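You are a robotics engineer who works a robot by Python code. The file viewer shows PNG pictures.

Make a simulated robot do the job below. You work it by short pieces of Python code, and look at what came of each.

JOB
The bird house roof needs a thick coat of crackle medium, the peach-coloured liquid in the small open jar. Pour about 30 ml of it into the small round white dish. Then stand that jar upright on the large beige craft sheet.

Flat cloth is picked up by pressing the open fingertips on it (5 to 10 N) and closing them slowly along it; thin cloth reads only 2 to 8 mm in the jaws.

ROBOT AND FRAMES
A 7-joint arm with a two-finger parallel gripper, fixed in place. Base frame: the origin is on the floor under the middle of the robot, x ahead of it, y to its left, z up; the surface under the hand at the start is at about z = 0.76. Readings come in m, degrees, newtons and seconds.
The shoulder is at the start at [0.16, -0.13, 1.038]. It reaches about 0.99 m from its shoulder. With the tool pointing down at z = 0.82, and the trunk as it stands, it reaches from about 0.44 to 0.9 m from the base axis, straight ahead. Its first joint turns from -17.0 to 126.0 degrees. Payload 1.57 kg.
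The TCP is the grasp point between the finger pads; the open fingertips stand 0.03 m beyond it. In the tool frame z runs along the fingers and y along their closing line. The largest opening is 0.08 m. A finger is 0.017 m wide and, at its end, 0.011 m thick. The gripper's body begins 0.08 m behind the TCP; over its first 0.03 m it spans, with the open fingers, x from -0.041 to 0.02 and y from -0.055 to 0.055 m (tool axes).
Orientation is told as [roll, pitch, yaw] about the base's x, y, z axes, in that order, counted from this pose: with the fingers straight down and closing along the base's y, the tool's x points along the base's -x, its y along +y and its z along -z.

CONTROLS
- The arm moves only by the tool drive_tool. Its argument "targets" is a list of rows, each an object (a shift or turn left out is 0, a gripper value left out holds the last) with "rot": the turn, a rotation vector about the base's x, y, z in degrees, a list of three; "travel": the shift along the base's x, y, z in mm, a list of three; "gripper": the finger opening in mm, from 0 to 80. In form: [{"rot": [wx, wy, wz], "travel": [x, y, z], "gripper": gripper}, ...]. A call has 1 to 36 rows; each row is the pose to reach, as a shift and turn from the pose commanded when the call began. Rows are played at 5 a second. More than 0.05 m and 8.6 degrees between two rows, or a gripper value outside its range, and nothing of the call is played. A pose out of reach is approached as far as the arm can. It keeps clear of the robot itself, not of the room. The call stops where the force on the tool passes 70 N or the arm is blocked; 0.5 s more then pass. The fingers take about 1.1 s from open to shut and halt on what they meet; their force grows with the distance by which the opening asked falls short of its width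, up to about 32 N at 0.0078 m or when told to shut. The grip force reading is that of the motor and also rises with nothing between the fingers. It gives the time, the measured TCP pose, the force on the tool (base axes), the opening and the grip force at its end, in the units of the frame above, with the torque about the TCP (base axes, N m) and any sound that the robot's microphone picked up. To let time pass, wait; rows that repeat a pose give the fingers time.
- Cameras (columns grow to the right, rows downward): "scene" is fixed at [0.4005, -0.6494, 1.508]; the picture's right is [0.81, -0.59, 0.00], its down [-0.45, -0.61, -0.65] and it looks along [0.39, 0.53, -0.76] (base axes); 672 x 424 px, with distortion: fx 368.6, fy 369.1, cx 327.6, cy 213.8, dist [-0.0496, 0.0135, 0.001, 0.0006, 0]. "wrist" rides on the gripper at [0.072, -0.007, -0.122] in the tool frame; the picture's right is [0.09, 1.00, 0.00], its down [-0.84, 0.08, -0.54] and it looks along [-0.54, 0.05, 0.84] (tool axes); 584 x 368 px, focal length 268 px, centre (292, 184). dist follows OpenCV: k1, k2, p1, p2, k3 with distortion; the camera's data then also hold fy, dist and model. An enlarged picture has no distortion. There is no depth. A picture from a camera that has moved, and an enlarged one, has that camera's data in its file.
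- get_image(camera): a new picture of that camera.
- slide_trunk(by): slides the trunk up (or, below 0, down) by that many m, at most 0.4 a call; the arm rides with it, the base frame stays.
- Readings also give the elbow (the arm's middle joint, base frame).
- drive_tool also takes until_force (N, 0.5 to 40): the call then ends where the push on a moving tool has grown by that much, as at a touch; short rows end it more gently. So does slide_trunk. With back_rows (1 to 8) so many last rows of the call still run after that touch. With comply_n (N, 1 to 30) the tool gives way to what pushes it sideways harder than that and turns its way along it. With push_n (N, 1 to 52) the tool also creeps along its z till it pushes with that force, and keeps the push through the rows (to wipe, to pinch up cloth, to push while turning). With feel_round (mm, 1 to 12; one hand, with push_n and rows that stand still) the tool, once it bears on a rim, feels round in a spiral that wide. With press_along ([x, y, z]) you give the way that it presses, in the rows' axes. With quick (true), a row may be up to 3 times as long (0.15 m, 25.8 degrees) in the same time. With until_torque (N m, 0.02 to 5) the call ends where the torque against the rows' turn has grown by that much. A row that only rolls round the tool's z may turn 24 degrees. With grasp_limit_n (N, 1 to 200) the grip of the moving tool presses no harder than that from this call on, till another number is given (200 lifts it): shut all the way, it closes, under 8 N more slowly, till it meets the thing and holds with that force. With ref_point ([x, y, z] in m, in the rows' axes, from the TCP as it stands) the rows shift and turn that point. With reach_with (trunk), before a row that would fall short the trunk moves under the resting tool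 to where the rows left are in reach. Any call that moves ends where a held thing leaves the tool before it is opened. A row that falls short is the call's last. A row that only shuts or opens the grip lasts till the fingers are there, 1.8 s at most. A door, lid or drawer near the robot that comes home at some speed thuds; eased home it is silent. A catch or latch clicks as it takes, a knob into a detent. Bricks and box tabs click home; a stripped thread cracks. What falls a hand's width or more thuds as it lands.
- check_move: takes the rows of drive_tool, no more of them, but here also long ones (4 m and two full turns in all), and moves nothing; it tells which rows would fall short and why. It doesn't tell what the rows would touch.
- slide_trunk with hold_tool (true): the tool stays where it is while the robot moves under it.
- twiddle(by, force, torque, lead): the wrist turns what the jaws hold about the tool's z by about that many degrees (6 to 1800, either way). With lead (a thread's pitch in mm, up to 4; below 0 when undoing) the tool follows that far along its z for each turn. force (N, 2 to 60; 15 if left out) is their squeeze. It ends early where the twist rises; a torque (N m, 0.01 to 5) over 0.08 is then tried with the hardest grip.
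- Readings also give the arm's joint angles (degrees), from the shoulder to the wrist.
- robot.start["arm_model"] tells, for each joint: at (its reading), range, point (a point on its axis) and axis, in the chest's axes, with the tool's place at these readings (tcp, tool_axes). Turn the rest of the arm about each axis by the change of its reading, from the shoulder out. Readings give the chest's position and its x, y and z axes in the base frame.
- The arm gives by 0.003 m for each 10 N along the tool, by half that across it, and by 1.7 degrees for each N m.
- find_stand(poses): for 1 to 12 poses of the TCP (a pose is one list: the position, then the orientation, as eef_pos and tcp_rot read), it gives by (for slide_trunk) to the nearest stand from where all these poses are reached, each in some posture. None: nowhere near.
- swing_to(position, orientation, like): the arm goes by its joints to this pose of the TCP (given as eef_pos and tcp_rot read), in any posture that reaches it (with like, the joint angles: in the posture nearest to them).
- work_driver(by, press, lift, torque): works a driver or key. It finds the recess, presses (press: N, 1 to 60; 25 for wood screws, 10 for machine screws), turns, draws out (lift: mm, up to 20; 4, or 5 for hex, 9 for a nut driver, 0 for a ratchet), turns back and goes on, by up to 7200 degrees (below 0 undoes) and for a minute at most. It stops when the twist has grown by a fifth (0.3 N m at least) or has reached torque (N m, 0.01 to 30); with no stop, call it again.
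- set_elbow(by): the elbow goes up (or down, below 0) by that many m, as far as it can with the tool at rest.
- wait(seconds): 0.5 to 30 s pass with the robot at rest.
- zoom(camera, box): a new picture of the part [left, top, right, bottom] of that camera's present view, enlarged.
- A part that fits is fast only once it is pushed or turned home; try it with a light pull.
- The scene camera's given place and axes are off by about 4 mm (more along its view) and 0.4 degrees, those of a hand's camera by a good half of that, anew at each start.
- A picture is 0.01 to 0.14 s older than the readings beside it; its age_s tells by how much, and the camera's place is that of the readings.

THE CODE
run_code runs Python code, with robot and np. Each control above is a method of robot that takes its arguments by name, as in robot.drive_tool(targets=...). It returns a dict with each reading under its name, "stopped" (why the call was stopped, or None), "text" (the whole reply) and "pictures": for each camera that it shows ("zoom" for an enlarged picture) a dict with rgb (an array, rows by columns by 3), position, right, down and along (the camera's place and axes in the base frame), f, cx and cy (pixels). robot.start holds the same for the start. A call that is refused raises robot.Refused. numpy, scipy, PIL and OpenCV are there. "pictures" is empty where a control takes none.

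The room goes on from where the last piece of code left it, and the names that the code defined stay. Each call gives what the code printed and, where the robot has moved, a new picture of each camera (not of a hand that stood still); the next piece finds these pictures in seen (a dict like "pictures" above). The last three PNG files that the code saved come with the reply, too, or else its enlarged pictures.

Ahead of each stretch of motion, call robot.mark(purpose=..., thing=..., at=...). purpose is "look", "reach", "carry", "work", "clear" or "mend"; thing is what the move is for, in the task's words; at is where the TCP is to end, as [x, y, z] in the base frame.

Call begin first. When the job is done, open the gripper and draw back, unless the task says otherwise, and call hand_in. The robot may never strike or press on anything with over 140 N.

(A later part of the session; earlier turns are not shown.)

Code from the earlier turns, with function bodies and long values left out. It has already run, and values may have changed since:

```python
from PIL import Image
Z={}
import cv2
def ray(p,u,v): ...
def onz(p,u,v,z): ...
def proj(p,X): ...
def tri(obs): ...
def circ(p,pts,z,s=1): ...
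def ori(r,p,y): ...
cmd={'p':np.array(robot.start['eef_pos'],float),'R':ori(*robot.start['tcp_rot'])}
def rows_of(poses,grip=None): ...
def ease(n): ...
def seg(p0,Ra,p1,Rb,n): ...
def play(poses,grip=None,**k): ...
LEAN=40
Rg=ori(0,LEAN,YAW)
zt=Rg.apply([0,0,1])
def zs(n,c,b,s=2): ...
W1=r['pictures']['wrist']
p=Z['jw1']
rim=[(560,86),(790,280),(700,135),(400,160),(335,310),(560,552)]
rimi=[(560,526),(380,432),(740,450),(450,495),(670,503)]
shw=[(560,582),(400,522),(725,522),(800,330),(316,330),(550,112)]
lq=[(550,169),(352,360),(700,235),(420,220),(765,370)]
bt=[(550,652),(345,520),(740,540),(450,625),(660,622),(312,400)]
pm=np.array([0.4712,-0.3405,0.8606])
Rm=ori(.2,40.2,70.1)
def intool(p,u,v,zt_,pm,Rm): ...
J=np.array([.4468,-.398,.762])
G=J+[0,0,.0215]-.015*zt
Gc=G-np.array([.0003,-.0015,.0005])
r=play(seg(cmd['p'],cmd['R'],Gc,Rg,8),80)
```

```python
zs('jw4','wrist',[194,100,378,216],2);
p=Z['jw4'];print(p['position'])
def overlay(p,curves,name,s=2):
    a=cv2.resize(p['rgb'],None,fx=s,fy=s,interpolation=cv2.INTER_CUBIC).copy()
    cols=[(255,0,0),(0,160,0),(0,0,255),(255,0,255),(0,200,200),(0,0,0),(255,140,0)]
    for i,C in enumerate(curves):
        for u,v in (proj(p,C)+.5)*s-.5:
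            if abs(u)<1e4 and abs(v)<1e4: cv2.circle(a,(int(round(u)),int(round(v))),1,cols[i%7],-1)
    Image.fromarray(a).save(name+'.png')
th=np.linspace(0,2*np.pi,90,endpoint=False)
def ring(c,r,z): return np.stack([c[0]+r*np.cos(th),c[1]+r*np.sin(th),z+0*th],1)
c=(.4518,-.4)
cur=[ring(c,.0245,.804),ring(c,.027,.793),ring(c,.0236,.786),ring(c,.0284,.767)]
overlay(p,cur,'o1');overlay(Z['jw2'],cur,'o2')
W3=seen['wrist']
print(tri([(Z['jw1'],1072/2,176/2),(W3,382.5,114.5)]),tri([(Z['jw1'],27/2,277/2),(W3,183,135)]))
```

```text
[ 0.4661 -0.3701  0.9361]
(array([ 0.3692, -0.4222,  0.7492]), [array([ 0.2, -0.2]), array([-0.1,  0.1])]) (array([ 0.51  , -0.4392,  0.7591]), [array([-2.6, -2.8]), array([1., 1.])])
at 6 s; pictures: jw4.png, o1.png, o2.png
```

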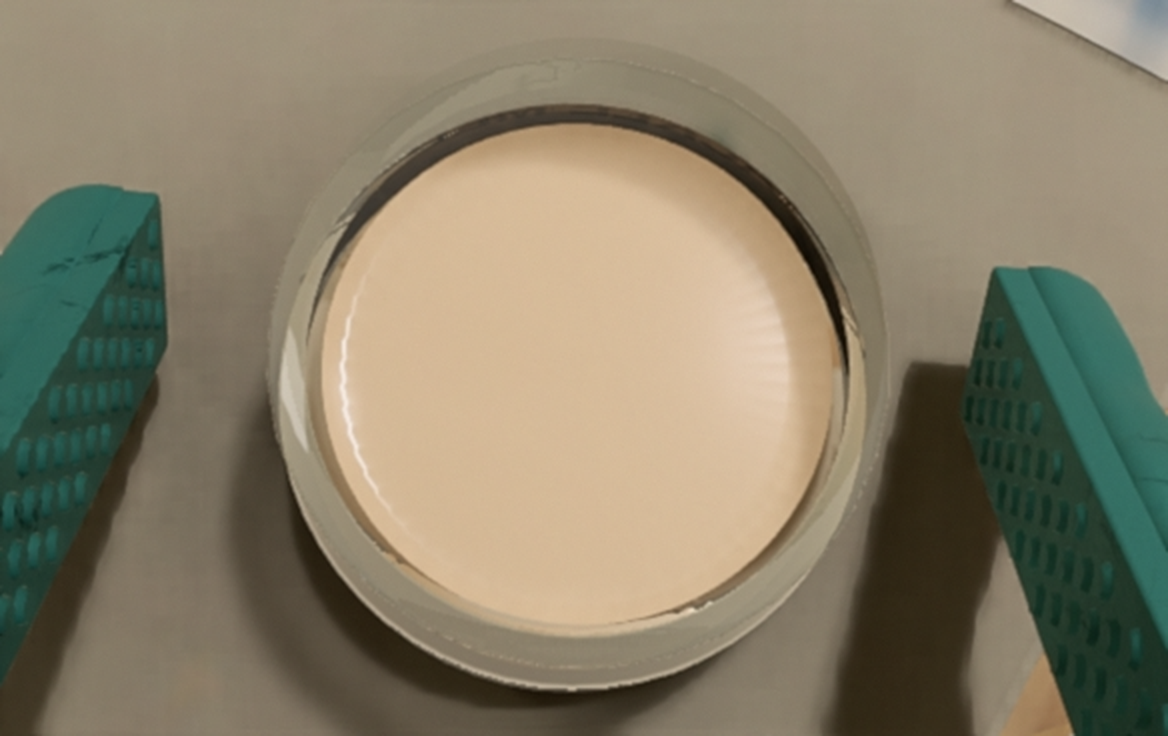

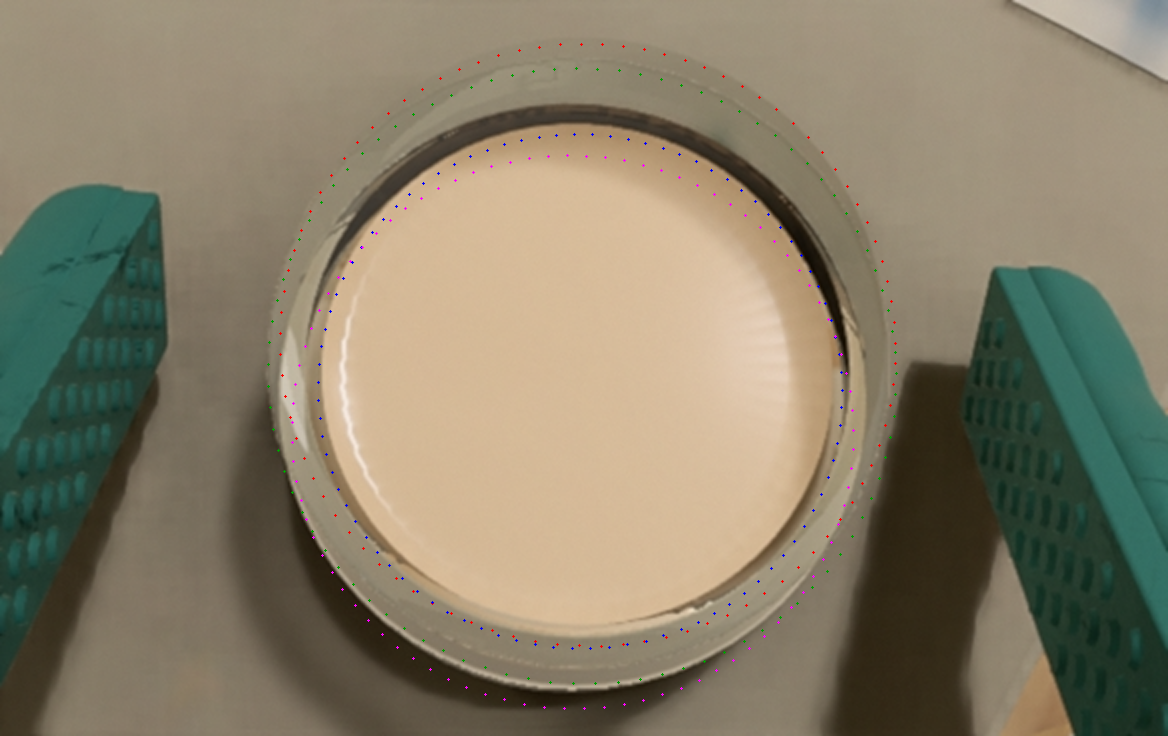

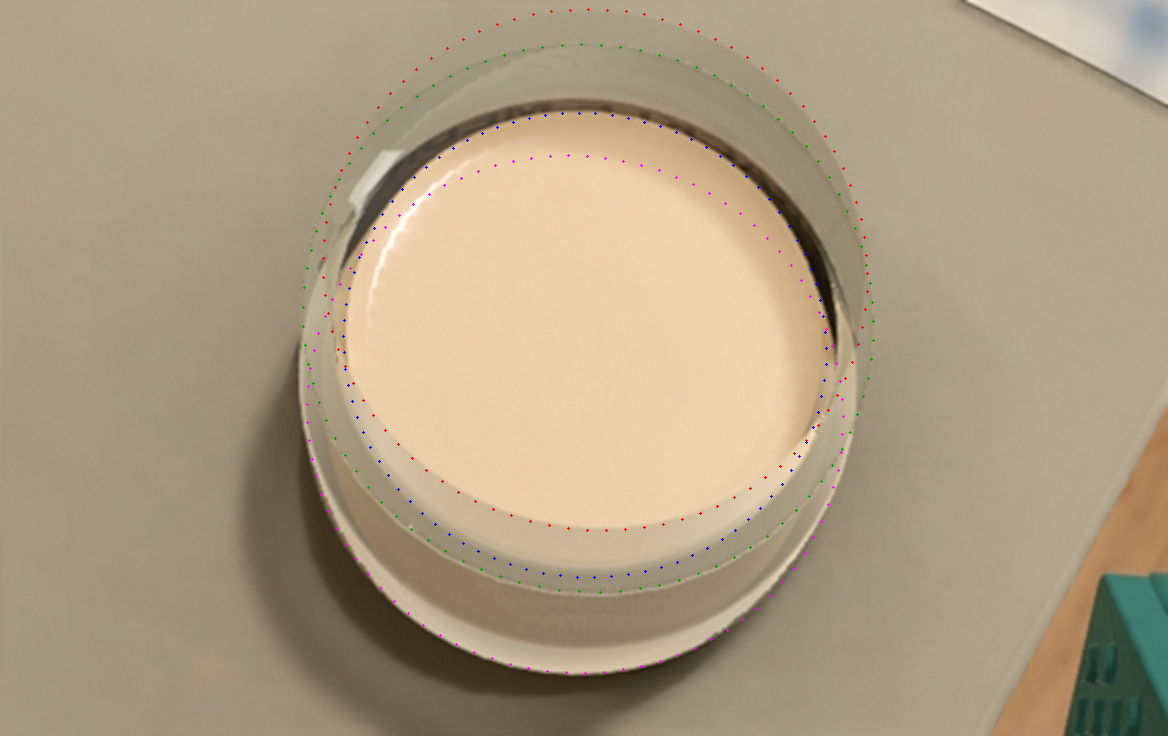

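```python
robot.mark(purpose='reach',thing='small open jar of crackle medium',at=G.tolist())
r=play([(cmd['p'],cmd['R'])],0,grasp_limit_n=20)
rC=r
zs('jw5','wrist',[194,100,378,216],2);zs('js5','scene',[230,340,314,393]);
```

```text
time: 7.9
eef_pos: [0.4503, -0.3886, 0.7978]
tcp_rot: [0.2, 39.9, 70.1]
contact_force: [1.0, 0.9, 0.1]
mean force: [-0.06, -0.12, 0.04]
wrist_torque: [0.0, 0.03, -0.01]
opening: 0.0544
grasp_force: 18.7
joint angles: [5.9, 41.2, -16.0, 134.6, -78.2, 30.1, -11.5]
elbow: [0.4482, -0.1697, 1.3158]
joints allow a turn about the tool's z of: [200.0, -160.0]
trunk travel left (down, up): [-0.613, 0.177]
chest position: [0.1614, 0.0002, 1.0371]
chest axes: [[1.0, 0.0, -0.0005], [0.0, 1.0, 0.0], [0.0005, 0.0, 1.0]]
at 8 s; pictures: scene, wrist, jw5.png, js5.png
```

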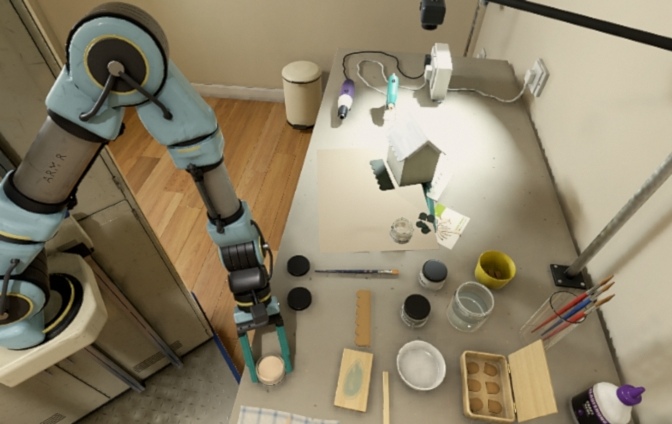

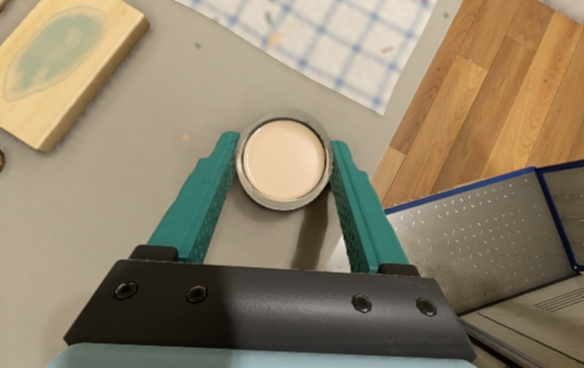

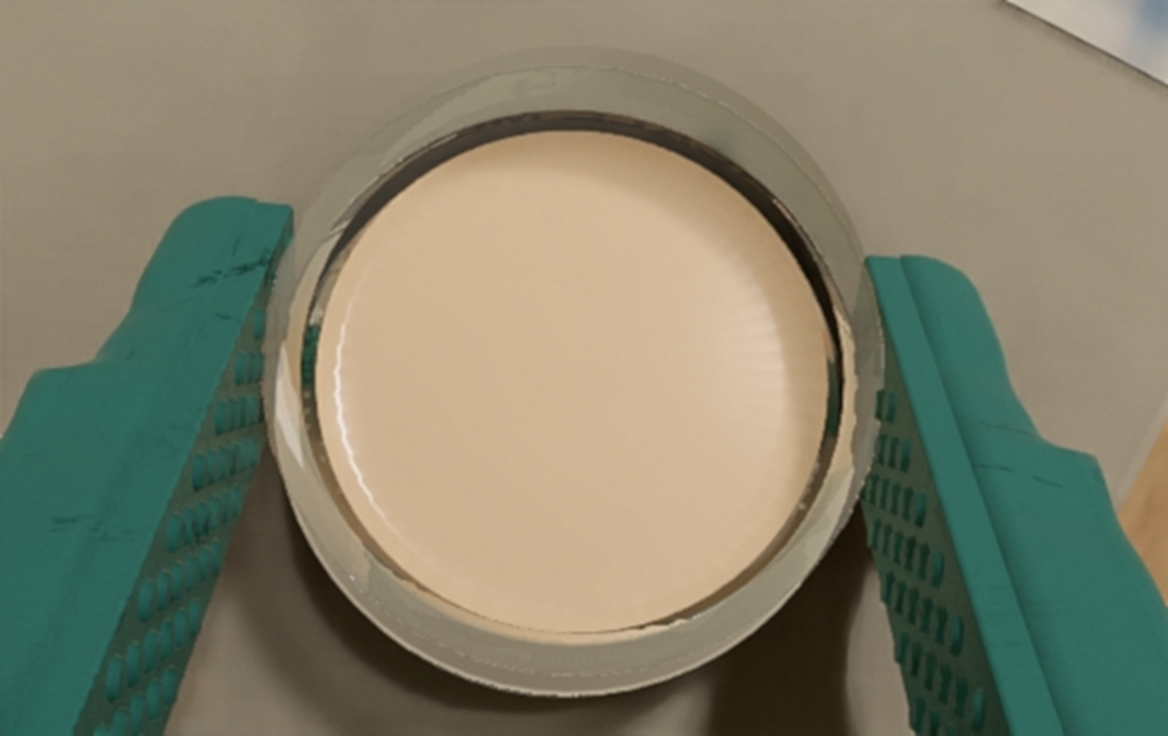

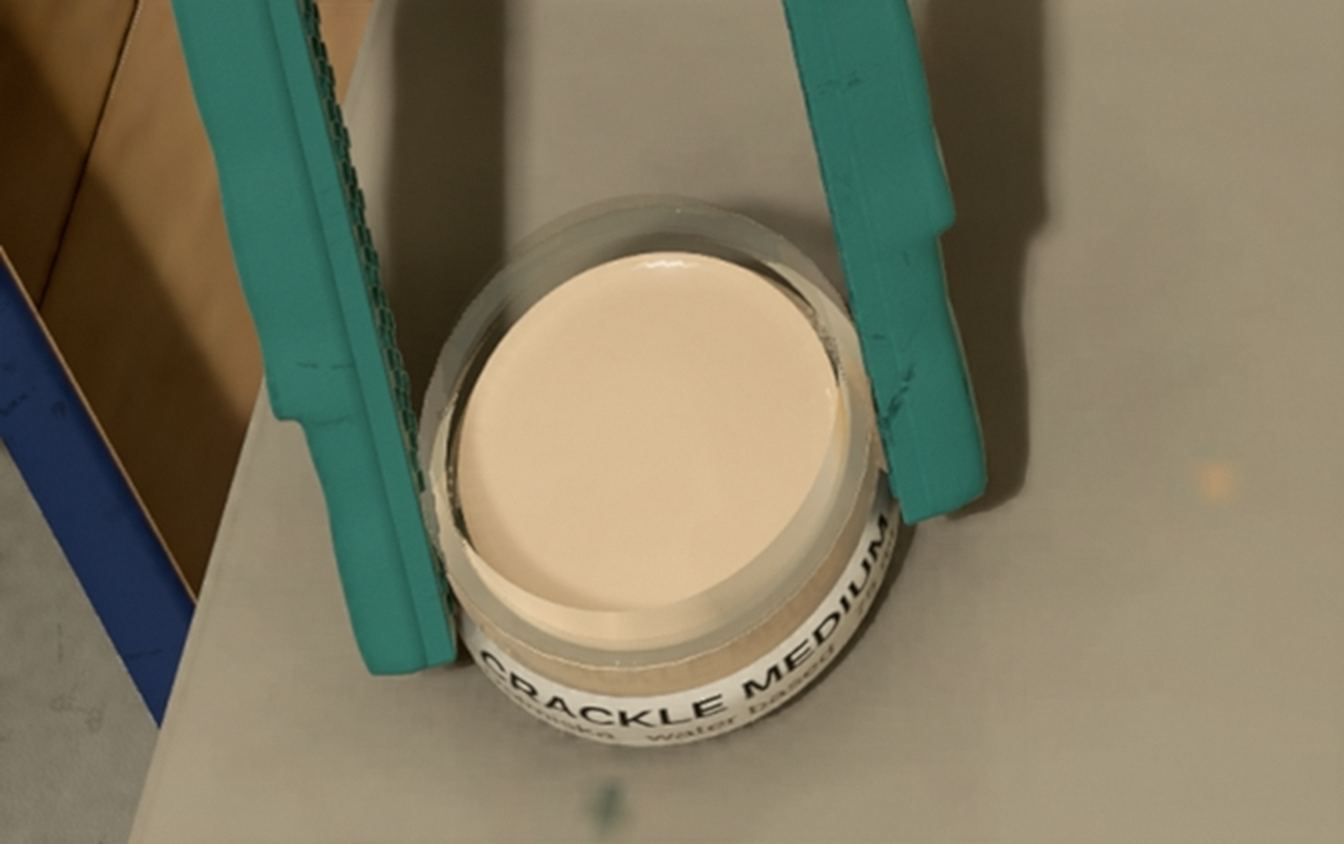

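```python
d=np.array([np.cos(np.radians(250)),np.sin(np.radians(250)),0])
D=np.array([.6865,-.5635,.786])
lip_up=.0346*d+np.array([0,0,.006])
P1=D-.02*d+[0,0,.075]-lip_up
def bez(P,n):
    P=np.array(P);from math import comb
    t=np.linspace(0,1,400)[:,None];m=len(P)-1
    C=sum(comb(m,i)*t**i*(1-t)**(m-i)*P[i] for i in range(m+1))
    L=np.r_[0,np.cumsum(np.linalg.norm(np.diff(C,axis=0),axis=1))]
    s=ease(n)*L[-1]
    return np.stack([np.interp(s,L,C[:,k]) for k in range(3)],1)
p0=cmd['p'].copy();Gc=p0.copy()
path=bez([p0,p0+[0,0,.09],p0+[.02,-.01,.09],P1+[-.06,.035,.015],P1],18)
print(path)
robot.mark(purpose='carry',thing='small open jar of crackle medium, to the small round white dish',at=P1.tolist())
r=play([(p,Rg) for p in path]);r1=r
zs('jw6','wrist',[194,100,378,216],2);zs('dw6','wrist',[170,50,400,195],2);zs('ds6','scene',[365,310,475,400]);
```

```text
[[ 0.4498 -0.3874  0.7971]
 [ 0.4499 -0.3875  0.8047]
 [ 0.4506 -0.3878  0.8171]
 [ 0.4531 -0.389   0.8337]
 [ 0.4616 -0.393   0.8522]
 [ 0.4795 -0.4014  0.8655]
 [ 0.503  -0.4124  0.8716]
 [ 0.5286 -0.4245  0.8736]
 [ 0.5552 -0.437   0.8734]
 [ 0.5816 -0.4497  0.872 ]
 [ 0.6072 -0.462   0.8697]
 [ 0.631  -0.4736  0.8671]
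 [ 0.6525 -0.4843  0.8644]
 [ 0.6709 -0.4937  0.8616]
 [ 0.6857 -0.5014  0.8591]
 [ 0.6965 -0.5073  0.857 ]
 [ 0.703  -0.5109  0.8555]
 [ 0.7052 -0.5122  0.855 ]]
time: 11.9
eef_pos: [0.7045, -0.5144, 0.8569]
tcp_rot: [0.2, 39.9, 70.1]
contact_force: [-0.1, -0.3, -0.3]
wrist_torque: [0.04, -0.01, -0.03]
opening: 0.0544
grasp_force: 18.2
joint angles: [20.6, 54.7, -3.6, 77.0, -46.1, 56.5, -63.6]
elbow: [0.4903, -0.2547, 1.2389]
joints allow a turn about the tool's z of: [300.0, -120.0]
trunk travel left (down, up): [-0.613, 0.177]
chest position: [0.1616, 0.0, 1.037]
chest axes: [[1.0, 0.0, -0.0007], [0.0, 1.0, 0.0002], [0.0007, -0.0002, 1.0]]
at 12 s; pictures: scene, wrist, jw6.png, dw6.png, ds6.png
```

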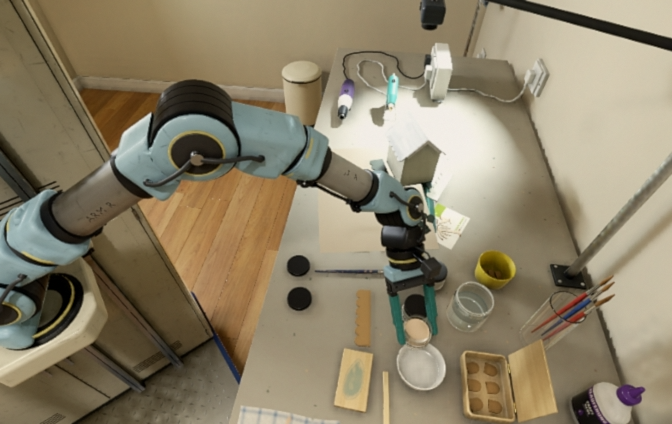

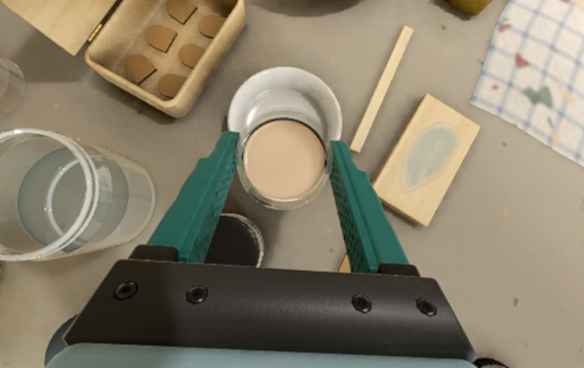

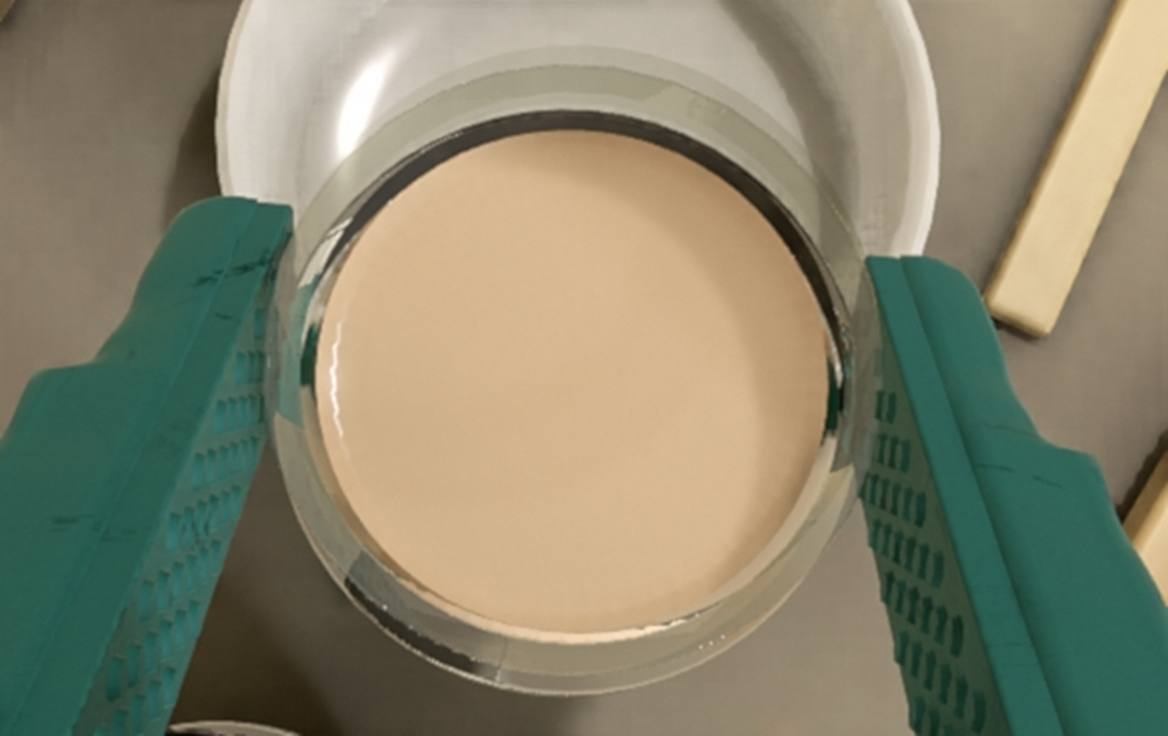

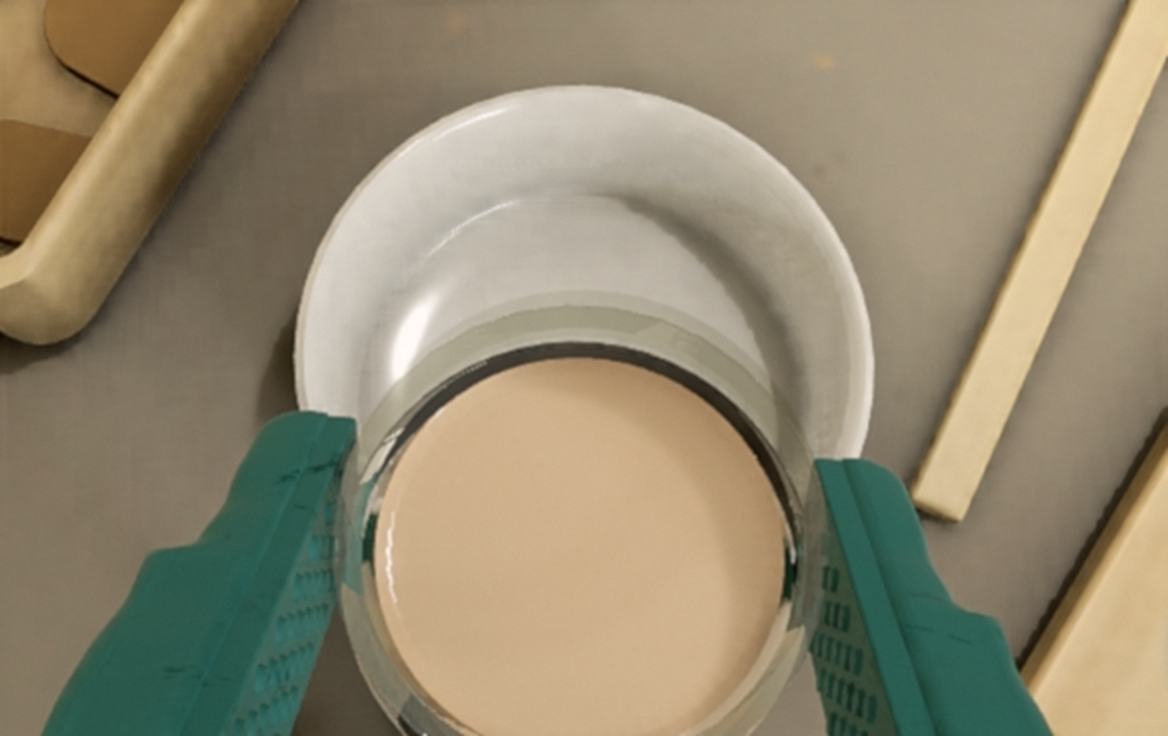

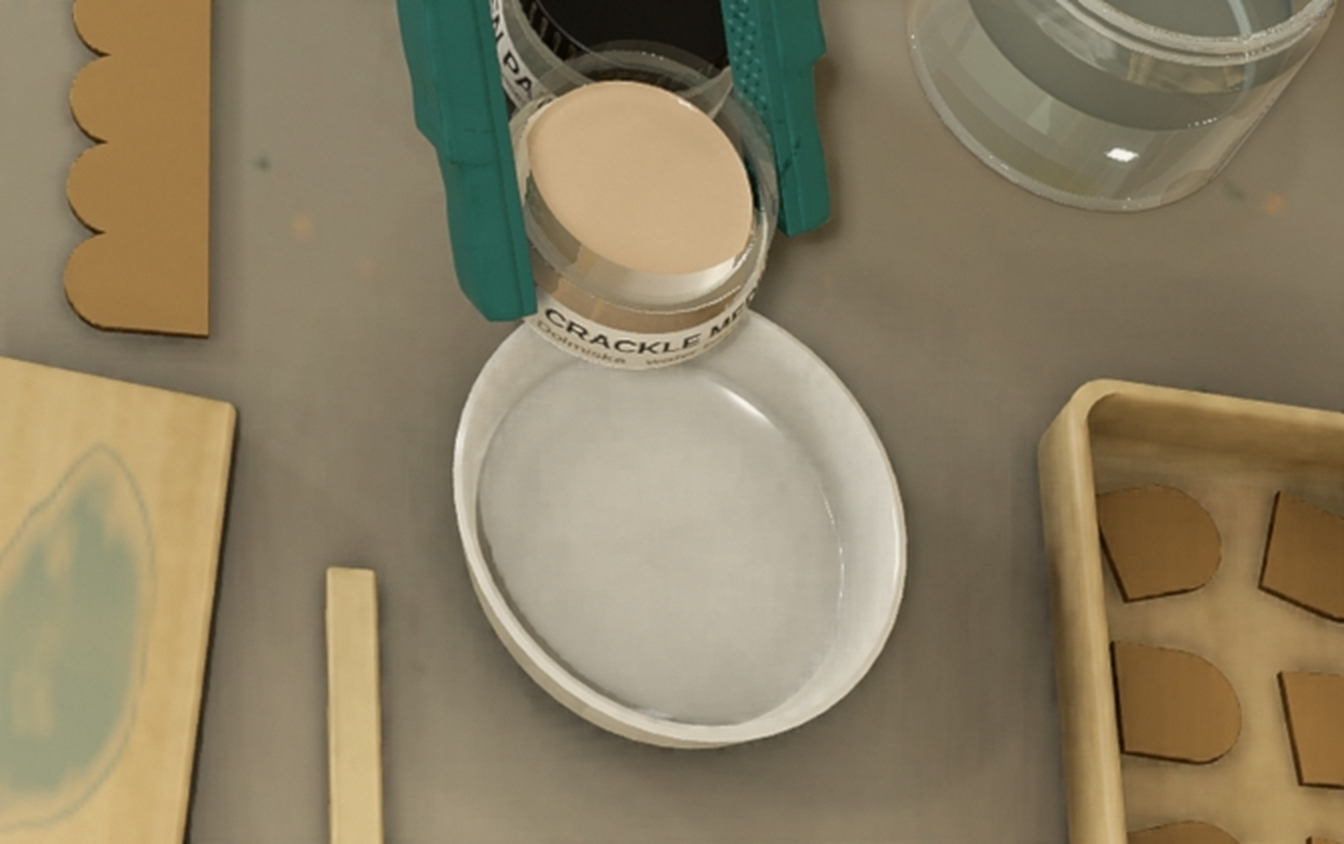

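```python
W6=seen['wrist']
for n,(u,v) in dict(dark=(330,2),olive=(470,14),top=(292,0),boxc=(175,118),box2=(244,25)).items():
    X=onz(W6,u,v,.76);print(n,X,(X-D)@d,(X-D)@Rg.apply([0,1,0]))
zs('top6','wrist',[220,0,520,120],2)
p=Z['dw6']
dwr=[(590,85),(297,350),(874,370),(400,143),(780,165),(320,250),(855,280),(865,445)]
dwb=[(580,195),(510,203),(430,252),(660,210),(740,262),(800,360)]
dsr=[(455,470),(700,740),(906,545),(850,398),(530,650),(860,675),(490,360)]
dsb=[(478,505),(842,570),(680,722),(745,405),(520,405),(815,665),(540,650)]
for z in [.78,.785,.79]: print(z,circ(p,dwr,z,2),circ(Z['ds6'],dsr,z,2))
for z in [.76,.765]: print(z,circ(p,dwb,z,2),circ(Z['ds6'],dsb,z,2))
zs('jar6','scene',[394,312,442,352],2)
zs('tw6','scene',[384,214,420,246],2);
```

```text
dark [ 0.6116 -0.6829  0.76  ] 0.1378557703569431 0.0295818062024428
olive [ 0.4749 -0.6385  0.76  ] 0.14287016638748753 0.17316952942626093
top [ 0.6476 -0.6932  0.76  ] 0.13520348961272474 -0.007777127643936722
boxc [ 0.7818 -0.6045  0.76  ] 0.005930719120973863 -0.1036069184497868
box2 [ 0.6994 -0.6781  0.76  ] 0.10326387400698571 -0.05132287286045957
0.78 (array([ 0.6891, -0.5707,  0.0479]), np.float64(0.0004686503866503655)) (array([ 0.6893, -0.5625,  0.0466]), np.float64(0.0005319089535569047))
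0.785 (array([ 0.6898, -0.569 ,  0.0468]), np.float64(0.0004578619342083187)) (array([ 0.6874, -0.5631,  0.0463]), np.float64(0.0005282557329012727))
0.79 (array([ 0.6905, -0.5673,  0.0457]), np.float64(0.000447073481827813)) (array([ 0.6854, -0.5637,  0.046 ]), np.float64(0.0005246025123977274))
0.76 (array([ 0.6895, -0.5687,  0.0404]), np.float64(0.0004169948788232958)) (array([ 0.6888, -0.5627,  0.038 ]), np.float64(0.0012643738913789906))
0.765 (array([ 0.6902, -0.5672,  0.0395]), np.float64(0.00040820493618100306)) (array([ 0.6868, -0.5633,  0.0377]), np.float64(0.001255922193351952))
at 12 s; pictures: top6.png, jar6.png, tw6.png
```

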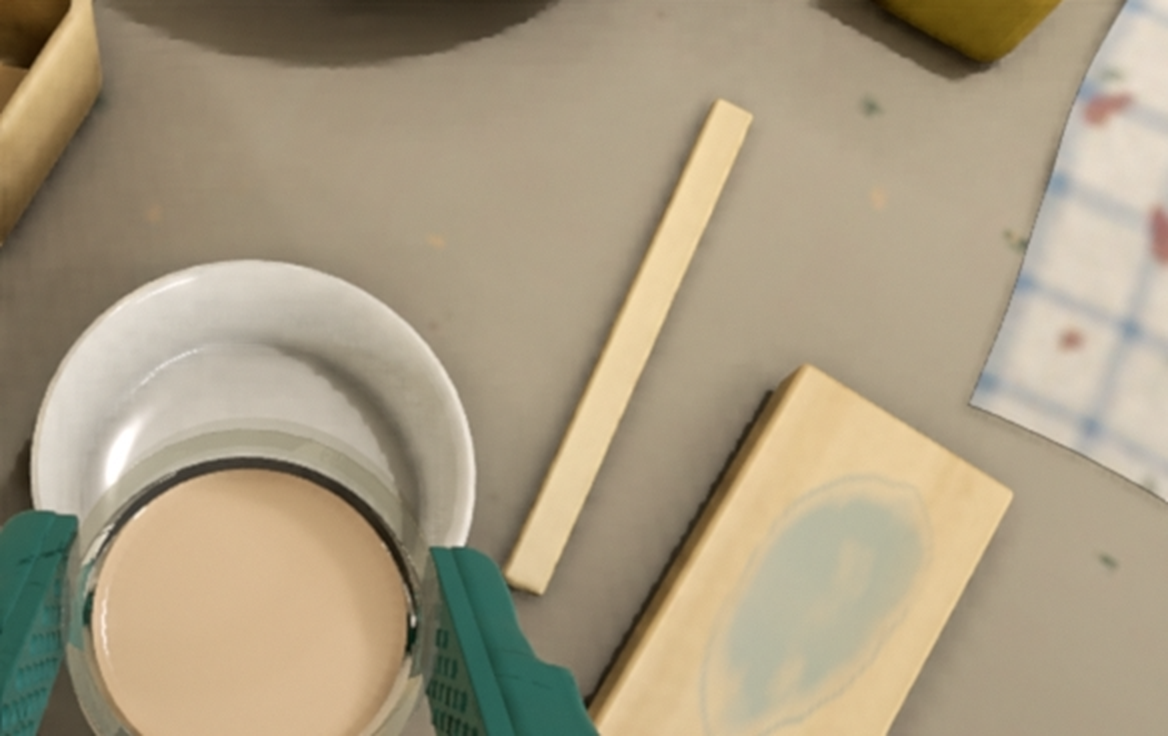

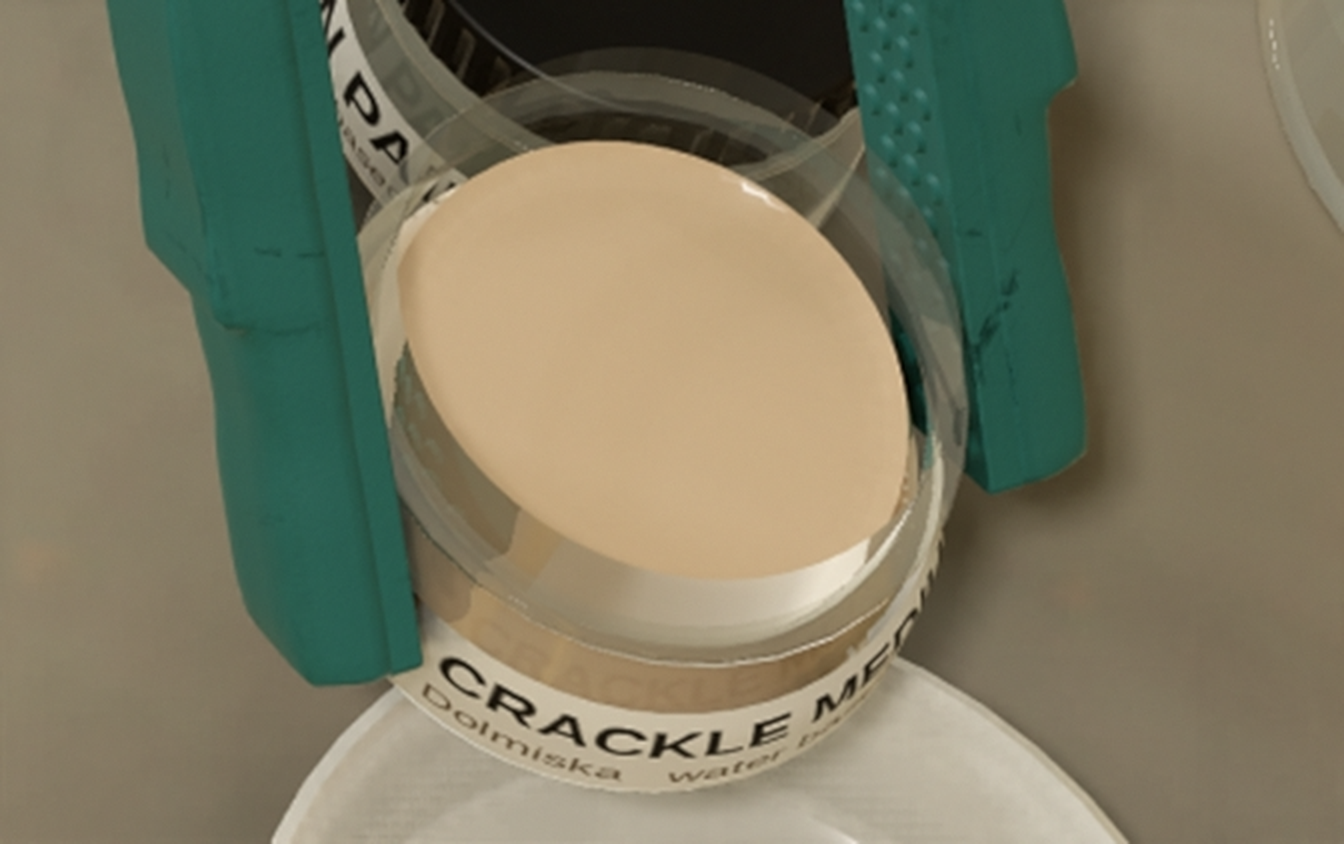

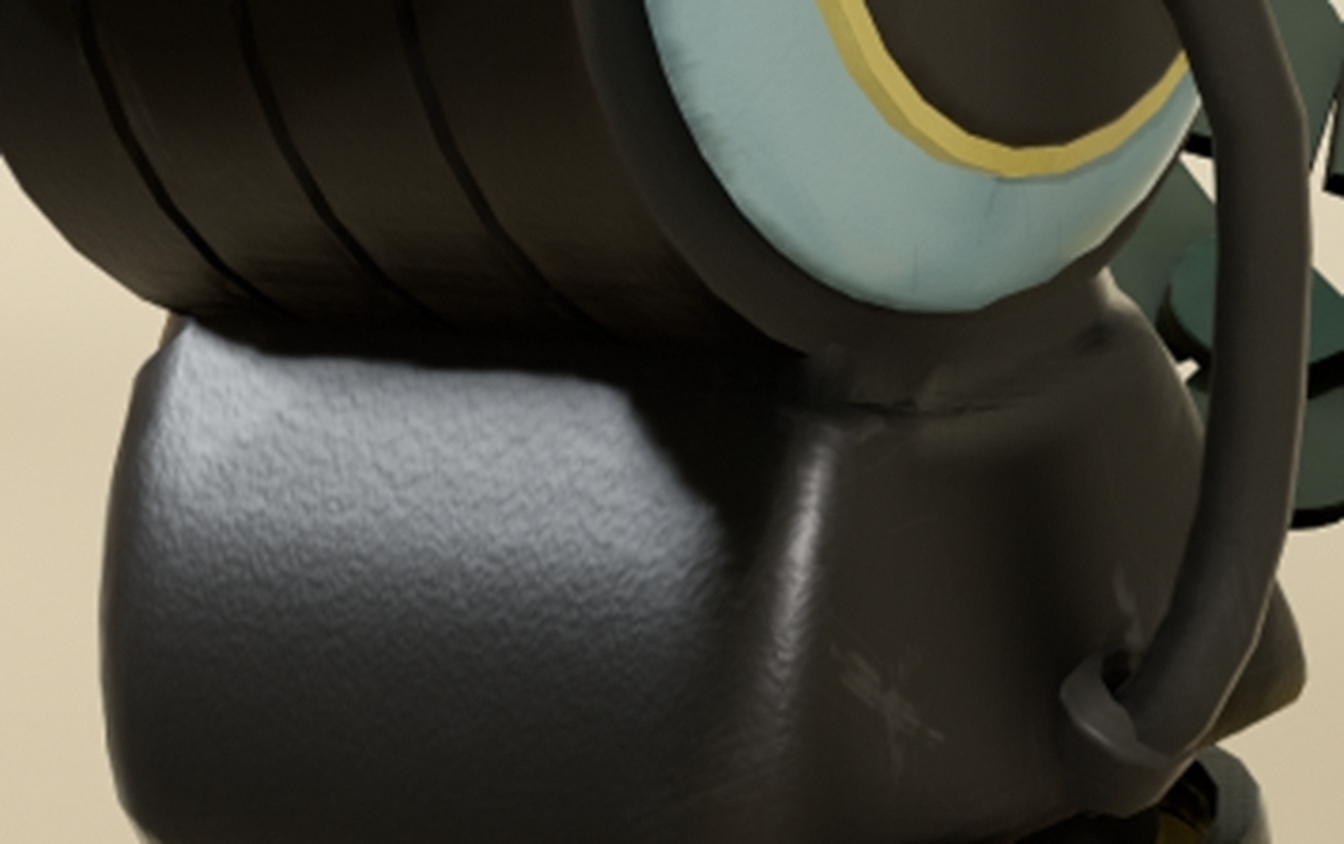

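```python
sc,_=circ(Z['top6'],[(120,20),(230,55),(340,67),(450,50),(555,2)],.76,2);print('shadow',sc,_)
print('dark',circ(Z['top6'],[(270,2),(350,14),(430,2)],.76,2))
for yaw in [70,50,40,30]:
    dd=-np.array([np.cos(np.radians(yaw)),np.sin(np.radians(yaw))])
    print(yaw,[round(np.linalg.norm(D[:2]+s*dd-sc[:2])-sc[2],3) for s in (.05,.11,.14)])
a=Z['top6']['rgb'].astype(float);g=cv2.GaussianBlur(a.mean(2),(0,0),1.5)
Image.fromarray(np.clip((g-120)*4,0,255).astype('uint8')).resize((1168,736)).save('enh.png')
# water glass
print('glass rim',[ (z,circ(W6,[(20,129),(95,185),(70,245),(30,261),(70,143)],z)[0],circ(Z['all'],[(452,216),(423,238),(481,245),(455,265)],z)[0]) for z in (.84,.85,.86)])
# twin profile overlays
cw=(.8885,-.3085);cs=(.8865,-.3012)
prof=[(.0252,.0415),(.0221,.0415),(.0279,.0305),(.029,0.001),(.026,.004)]
overlay(Z['ejw'],[ring(cw,r_,.76+h) for r_,h in prof],'o1');overlay(Z['ejs'],[ring(cs,r_,.7595+h) for r_,h in prof],'o2')
```

```text
shadow [ 0.617  -0.7788  0.1082] 0.00037462321783561514
dark (array([ 0.6173, -0.7481,  0.0639]), np.float64(1.9344788410036173e-09))
70 [np.float64(0.068), np.float64(0.008), np.float64(-0.022)]
50 [np.float64(0.073), np.float64(0.023), np.float64(0.002)]
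40 [np.float64(0.078), np.float64(0.037), np.float64(0.023)]
30 [np.float64(0.084), np.float64(0.054), np.float64(0.046)]
glass rim [(0.84, array([ 0.8493, -0.5452,  0.0374]), array([ 0.8437, -0.5406,  0.0397])), (0.85, array([ 0.841, -0.542,  0.035]), array([ 0.837 , -0.5422,  0.0391])), (0.86, array([ 0.8328, -0.5389,  0.0326]), array([ 0.8304, -0.5438,  0.0385]))]
at 12 s; pictures: enh.png, o1.png, o2.png
```

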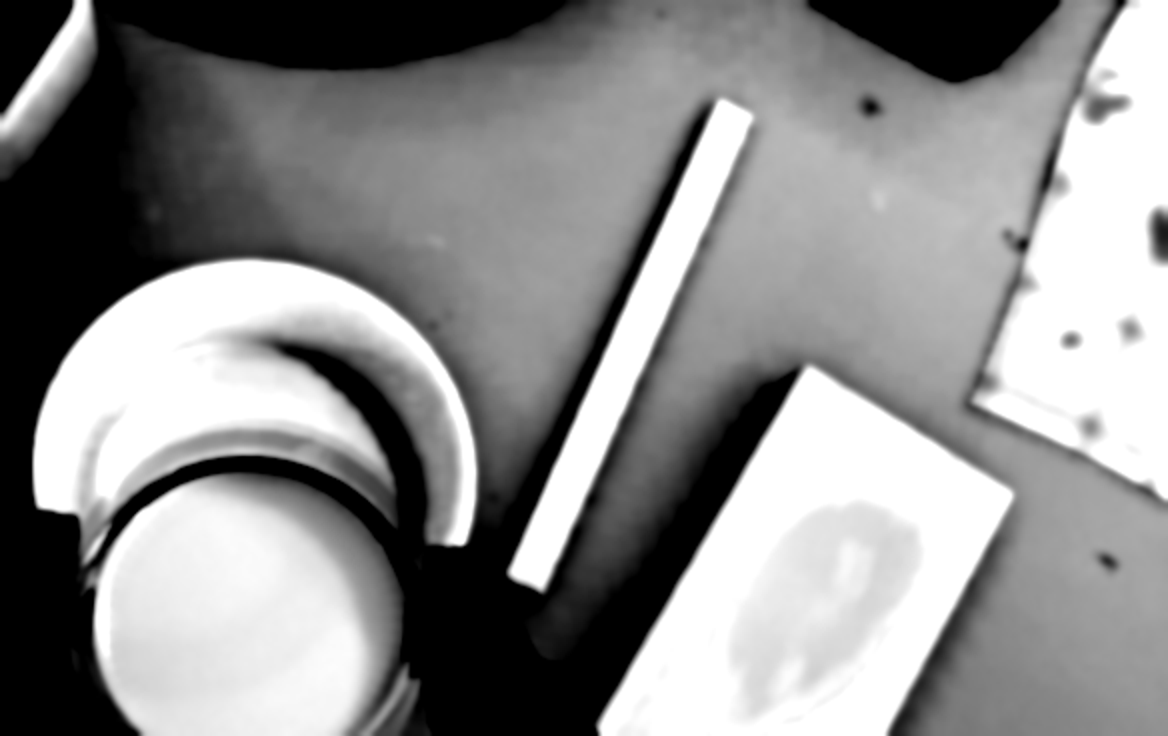

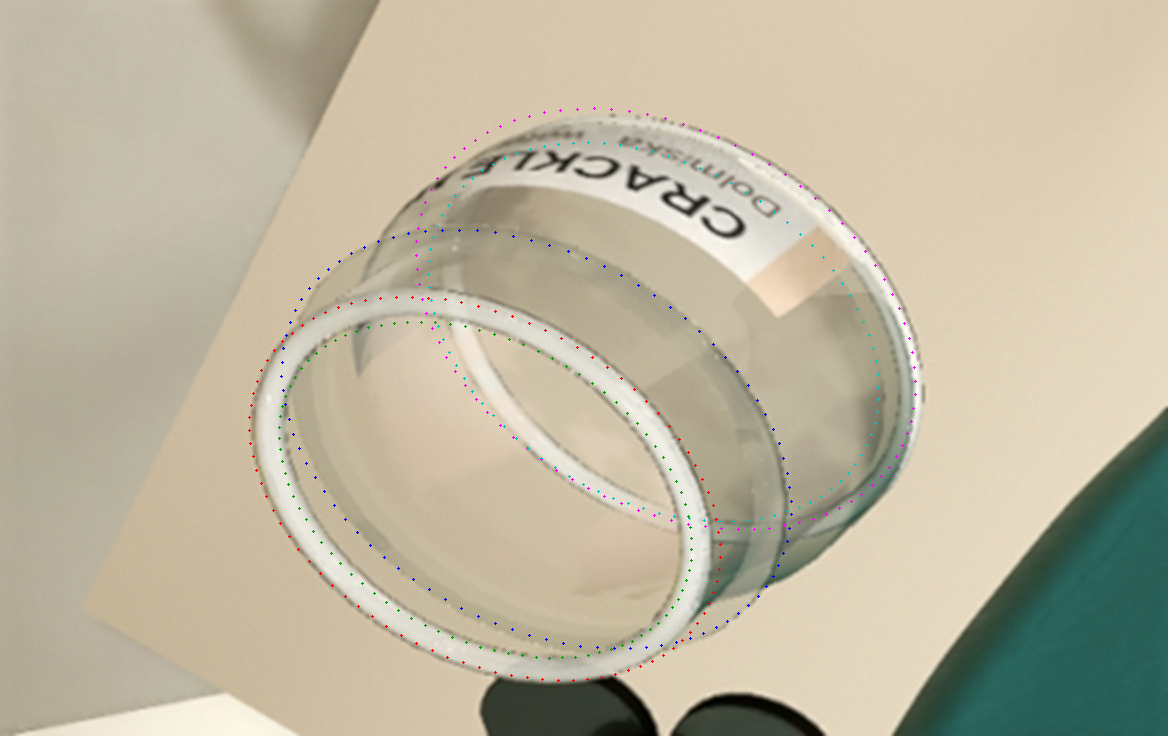

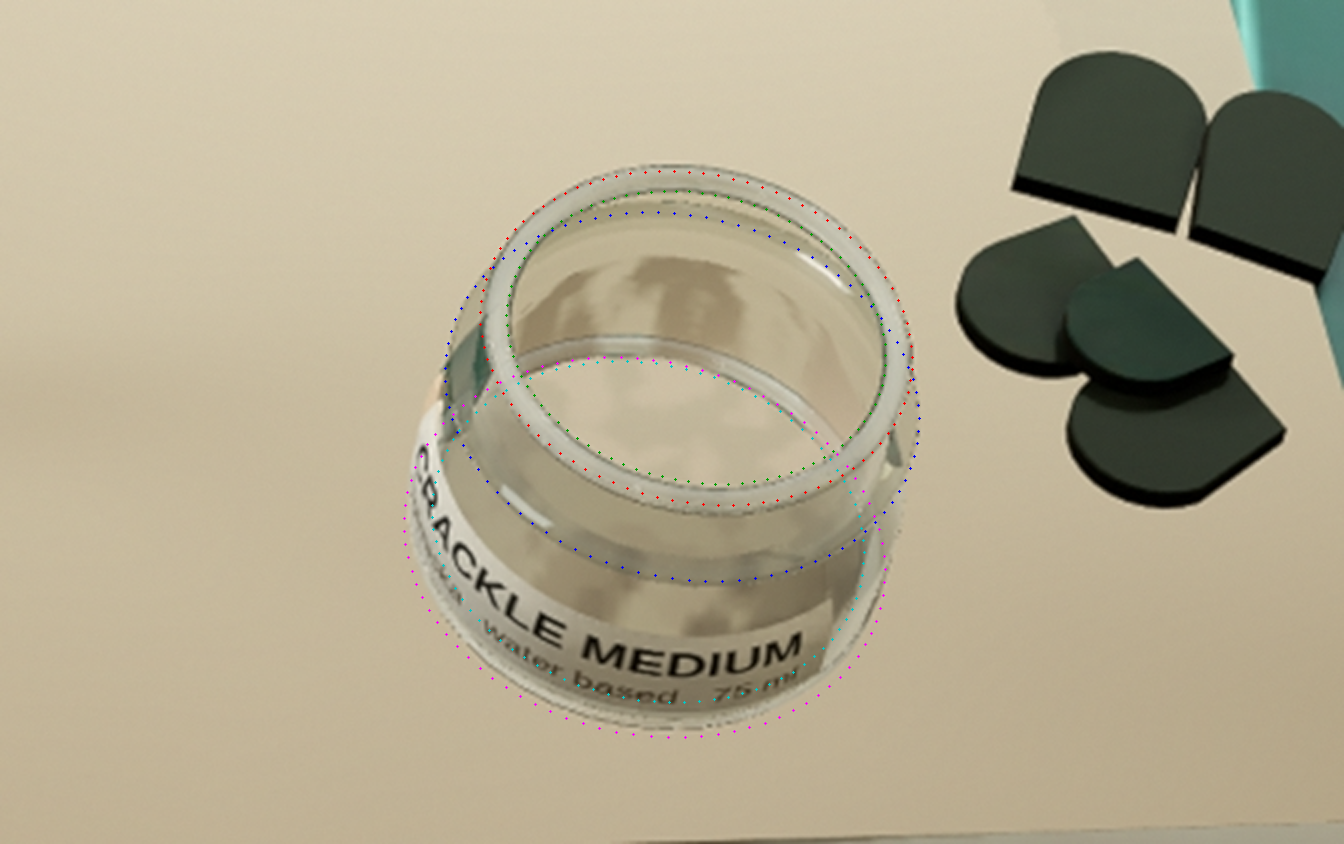

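```python
D=np.array([.685,-.565,.786]);OFF=np.array([-.0005,-.002,.0018])
cen_t=Rg.inv().apply(.0096*d+[0,0,.004])   # rim centre in the tool frame
ax_t=Rg.inv().apply([0,0,1]);fw_t=Rg.inv().apply(d);sd_t=np.array([0,1.,0])
lip_t=cen_t+.024*fw_t
def jring(r_,h): return cen_t+h*ax_t+r_*(np.cos(th)[:,None]*fw_t+np.sin(th)[:,None]*sd_t)
hull=np.vstack([jring(.03,-.043),jring(.028,-.011),[[.0085,.035,.03],[-.0085,.035,.03]]])
def pour_pose(a,yaw,back=0.,extra=0.):
    R=ori(0,LEAN-a,yaw);dd=-np.array([np.cos(np.radians(yaw)),np.sin(np.radians(yaw)),0])
    low=(R.apply(hull-lip_t))[:,2].min()
    L=D-back*dd+[0,0,.010-low+extra]
    return L-R.apply(lip_t)-OFF,R
def held(a,rb=.0265,rt=.0221,H=.0385,head=0.):
    h=(np.arange(400)+.5)/400*H;r_=rb+(rt-rb)*h/H
    x0=rt-((H-h)*np.cos(np.radians(a))+head)/np.sin(np.radians(a))
    c=np.clip(x0/r_,-1,1);return (r_**2*(np.arccos(c)-c*np.sqrt(1-c*c))).mean()*H*1e6
print([(a,round(held(a),1)) for a in (1,30,35,38,40,45,50,55,60,65,70,75,80,85,90)])
PY=48
pe,Re=pour_pose(33,PY,.002)
print(pe,robot.check_move(targets=rows_of([pour_pose(a,PY) for a in (33,50,65,75,85,90)]))['text'])
robot.mark(purpose='work',thing='pour crackle medium into the small round white dish',at=pour_pose(75,PY)[0].tolist())
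r=play(seg(cmd['p'],cmd['R'],pe,Re,11));r33=r
zs('jw33','wrist',[194,100,378,216],2);zs('dw33','wrist',[150,50,420,220],2);zs('ds33','scene',[365,320,475,400]);
```

```text
[(1, np.float64(71.0)), (30, np.float64(49.9)), (35, np.float64(44.7)), (38, np.float64(41.1)), (40, np.float64(38.6)), (45, np.float64(32.3)), (50, np.float64(26.7)), (55, np.float64(21.9)), (60, np.float64(17.6)), (65, np.float64(13.9)), (70, np.float64(10.6)), (75, np.float64(7.7)), (80, np.float64(5.2)), (85, np.float64(3.1)), (90, np.float64(1.3))]
[ 0.7072 -0.539   0.8485] every row is in reach
time: 14.3
eef_pos: [0.7078, -0.5399, 0.8502]
tcp_rot: [-0.2, 7.0, 48.3]
contact_force: [0.0, 0.0, -1.3]
wrist_torque: [-0.01, -0.04, 0.04]
opening: 0.0544
grasp_force: 18.6
joint angles: [40.5, 57.6, 12.1, 63.8, -19.6, 61.4, -72.4]
elbow: [0.4393, -0.3567, 1.2211]
joints allow a turn about the tool's z of: [280.0, -110.0]
trunk travel left (down, up): [-0.613, 0.177]
chest position: [0.1598, -0.0008, 1.0378]
chest axes: [[1.0, 0.0001, -0.0006], [-0.0001, 1.0, 0.0004], [0.0006, -0.0004, 1.0]]
at 16 s; pictures: scene, wrist, jw33.png, dw33.png, ds33.png
```

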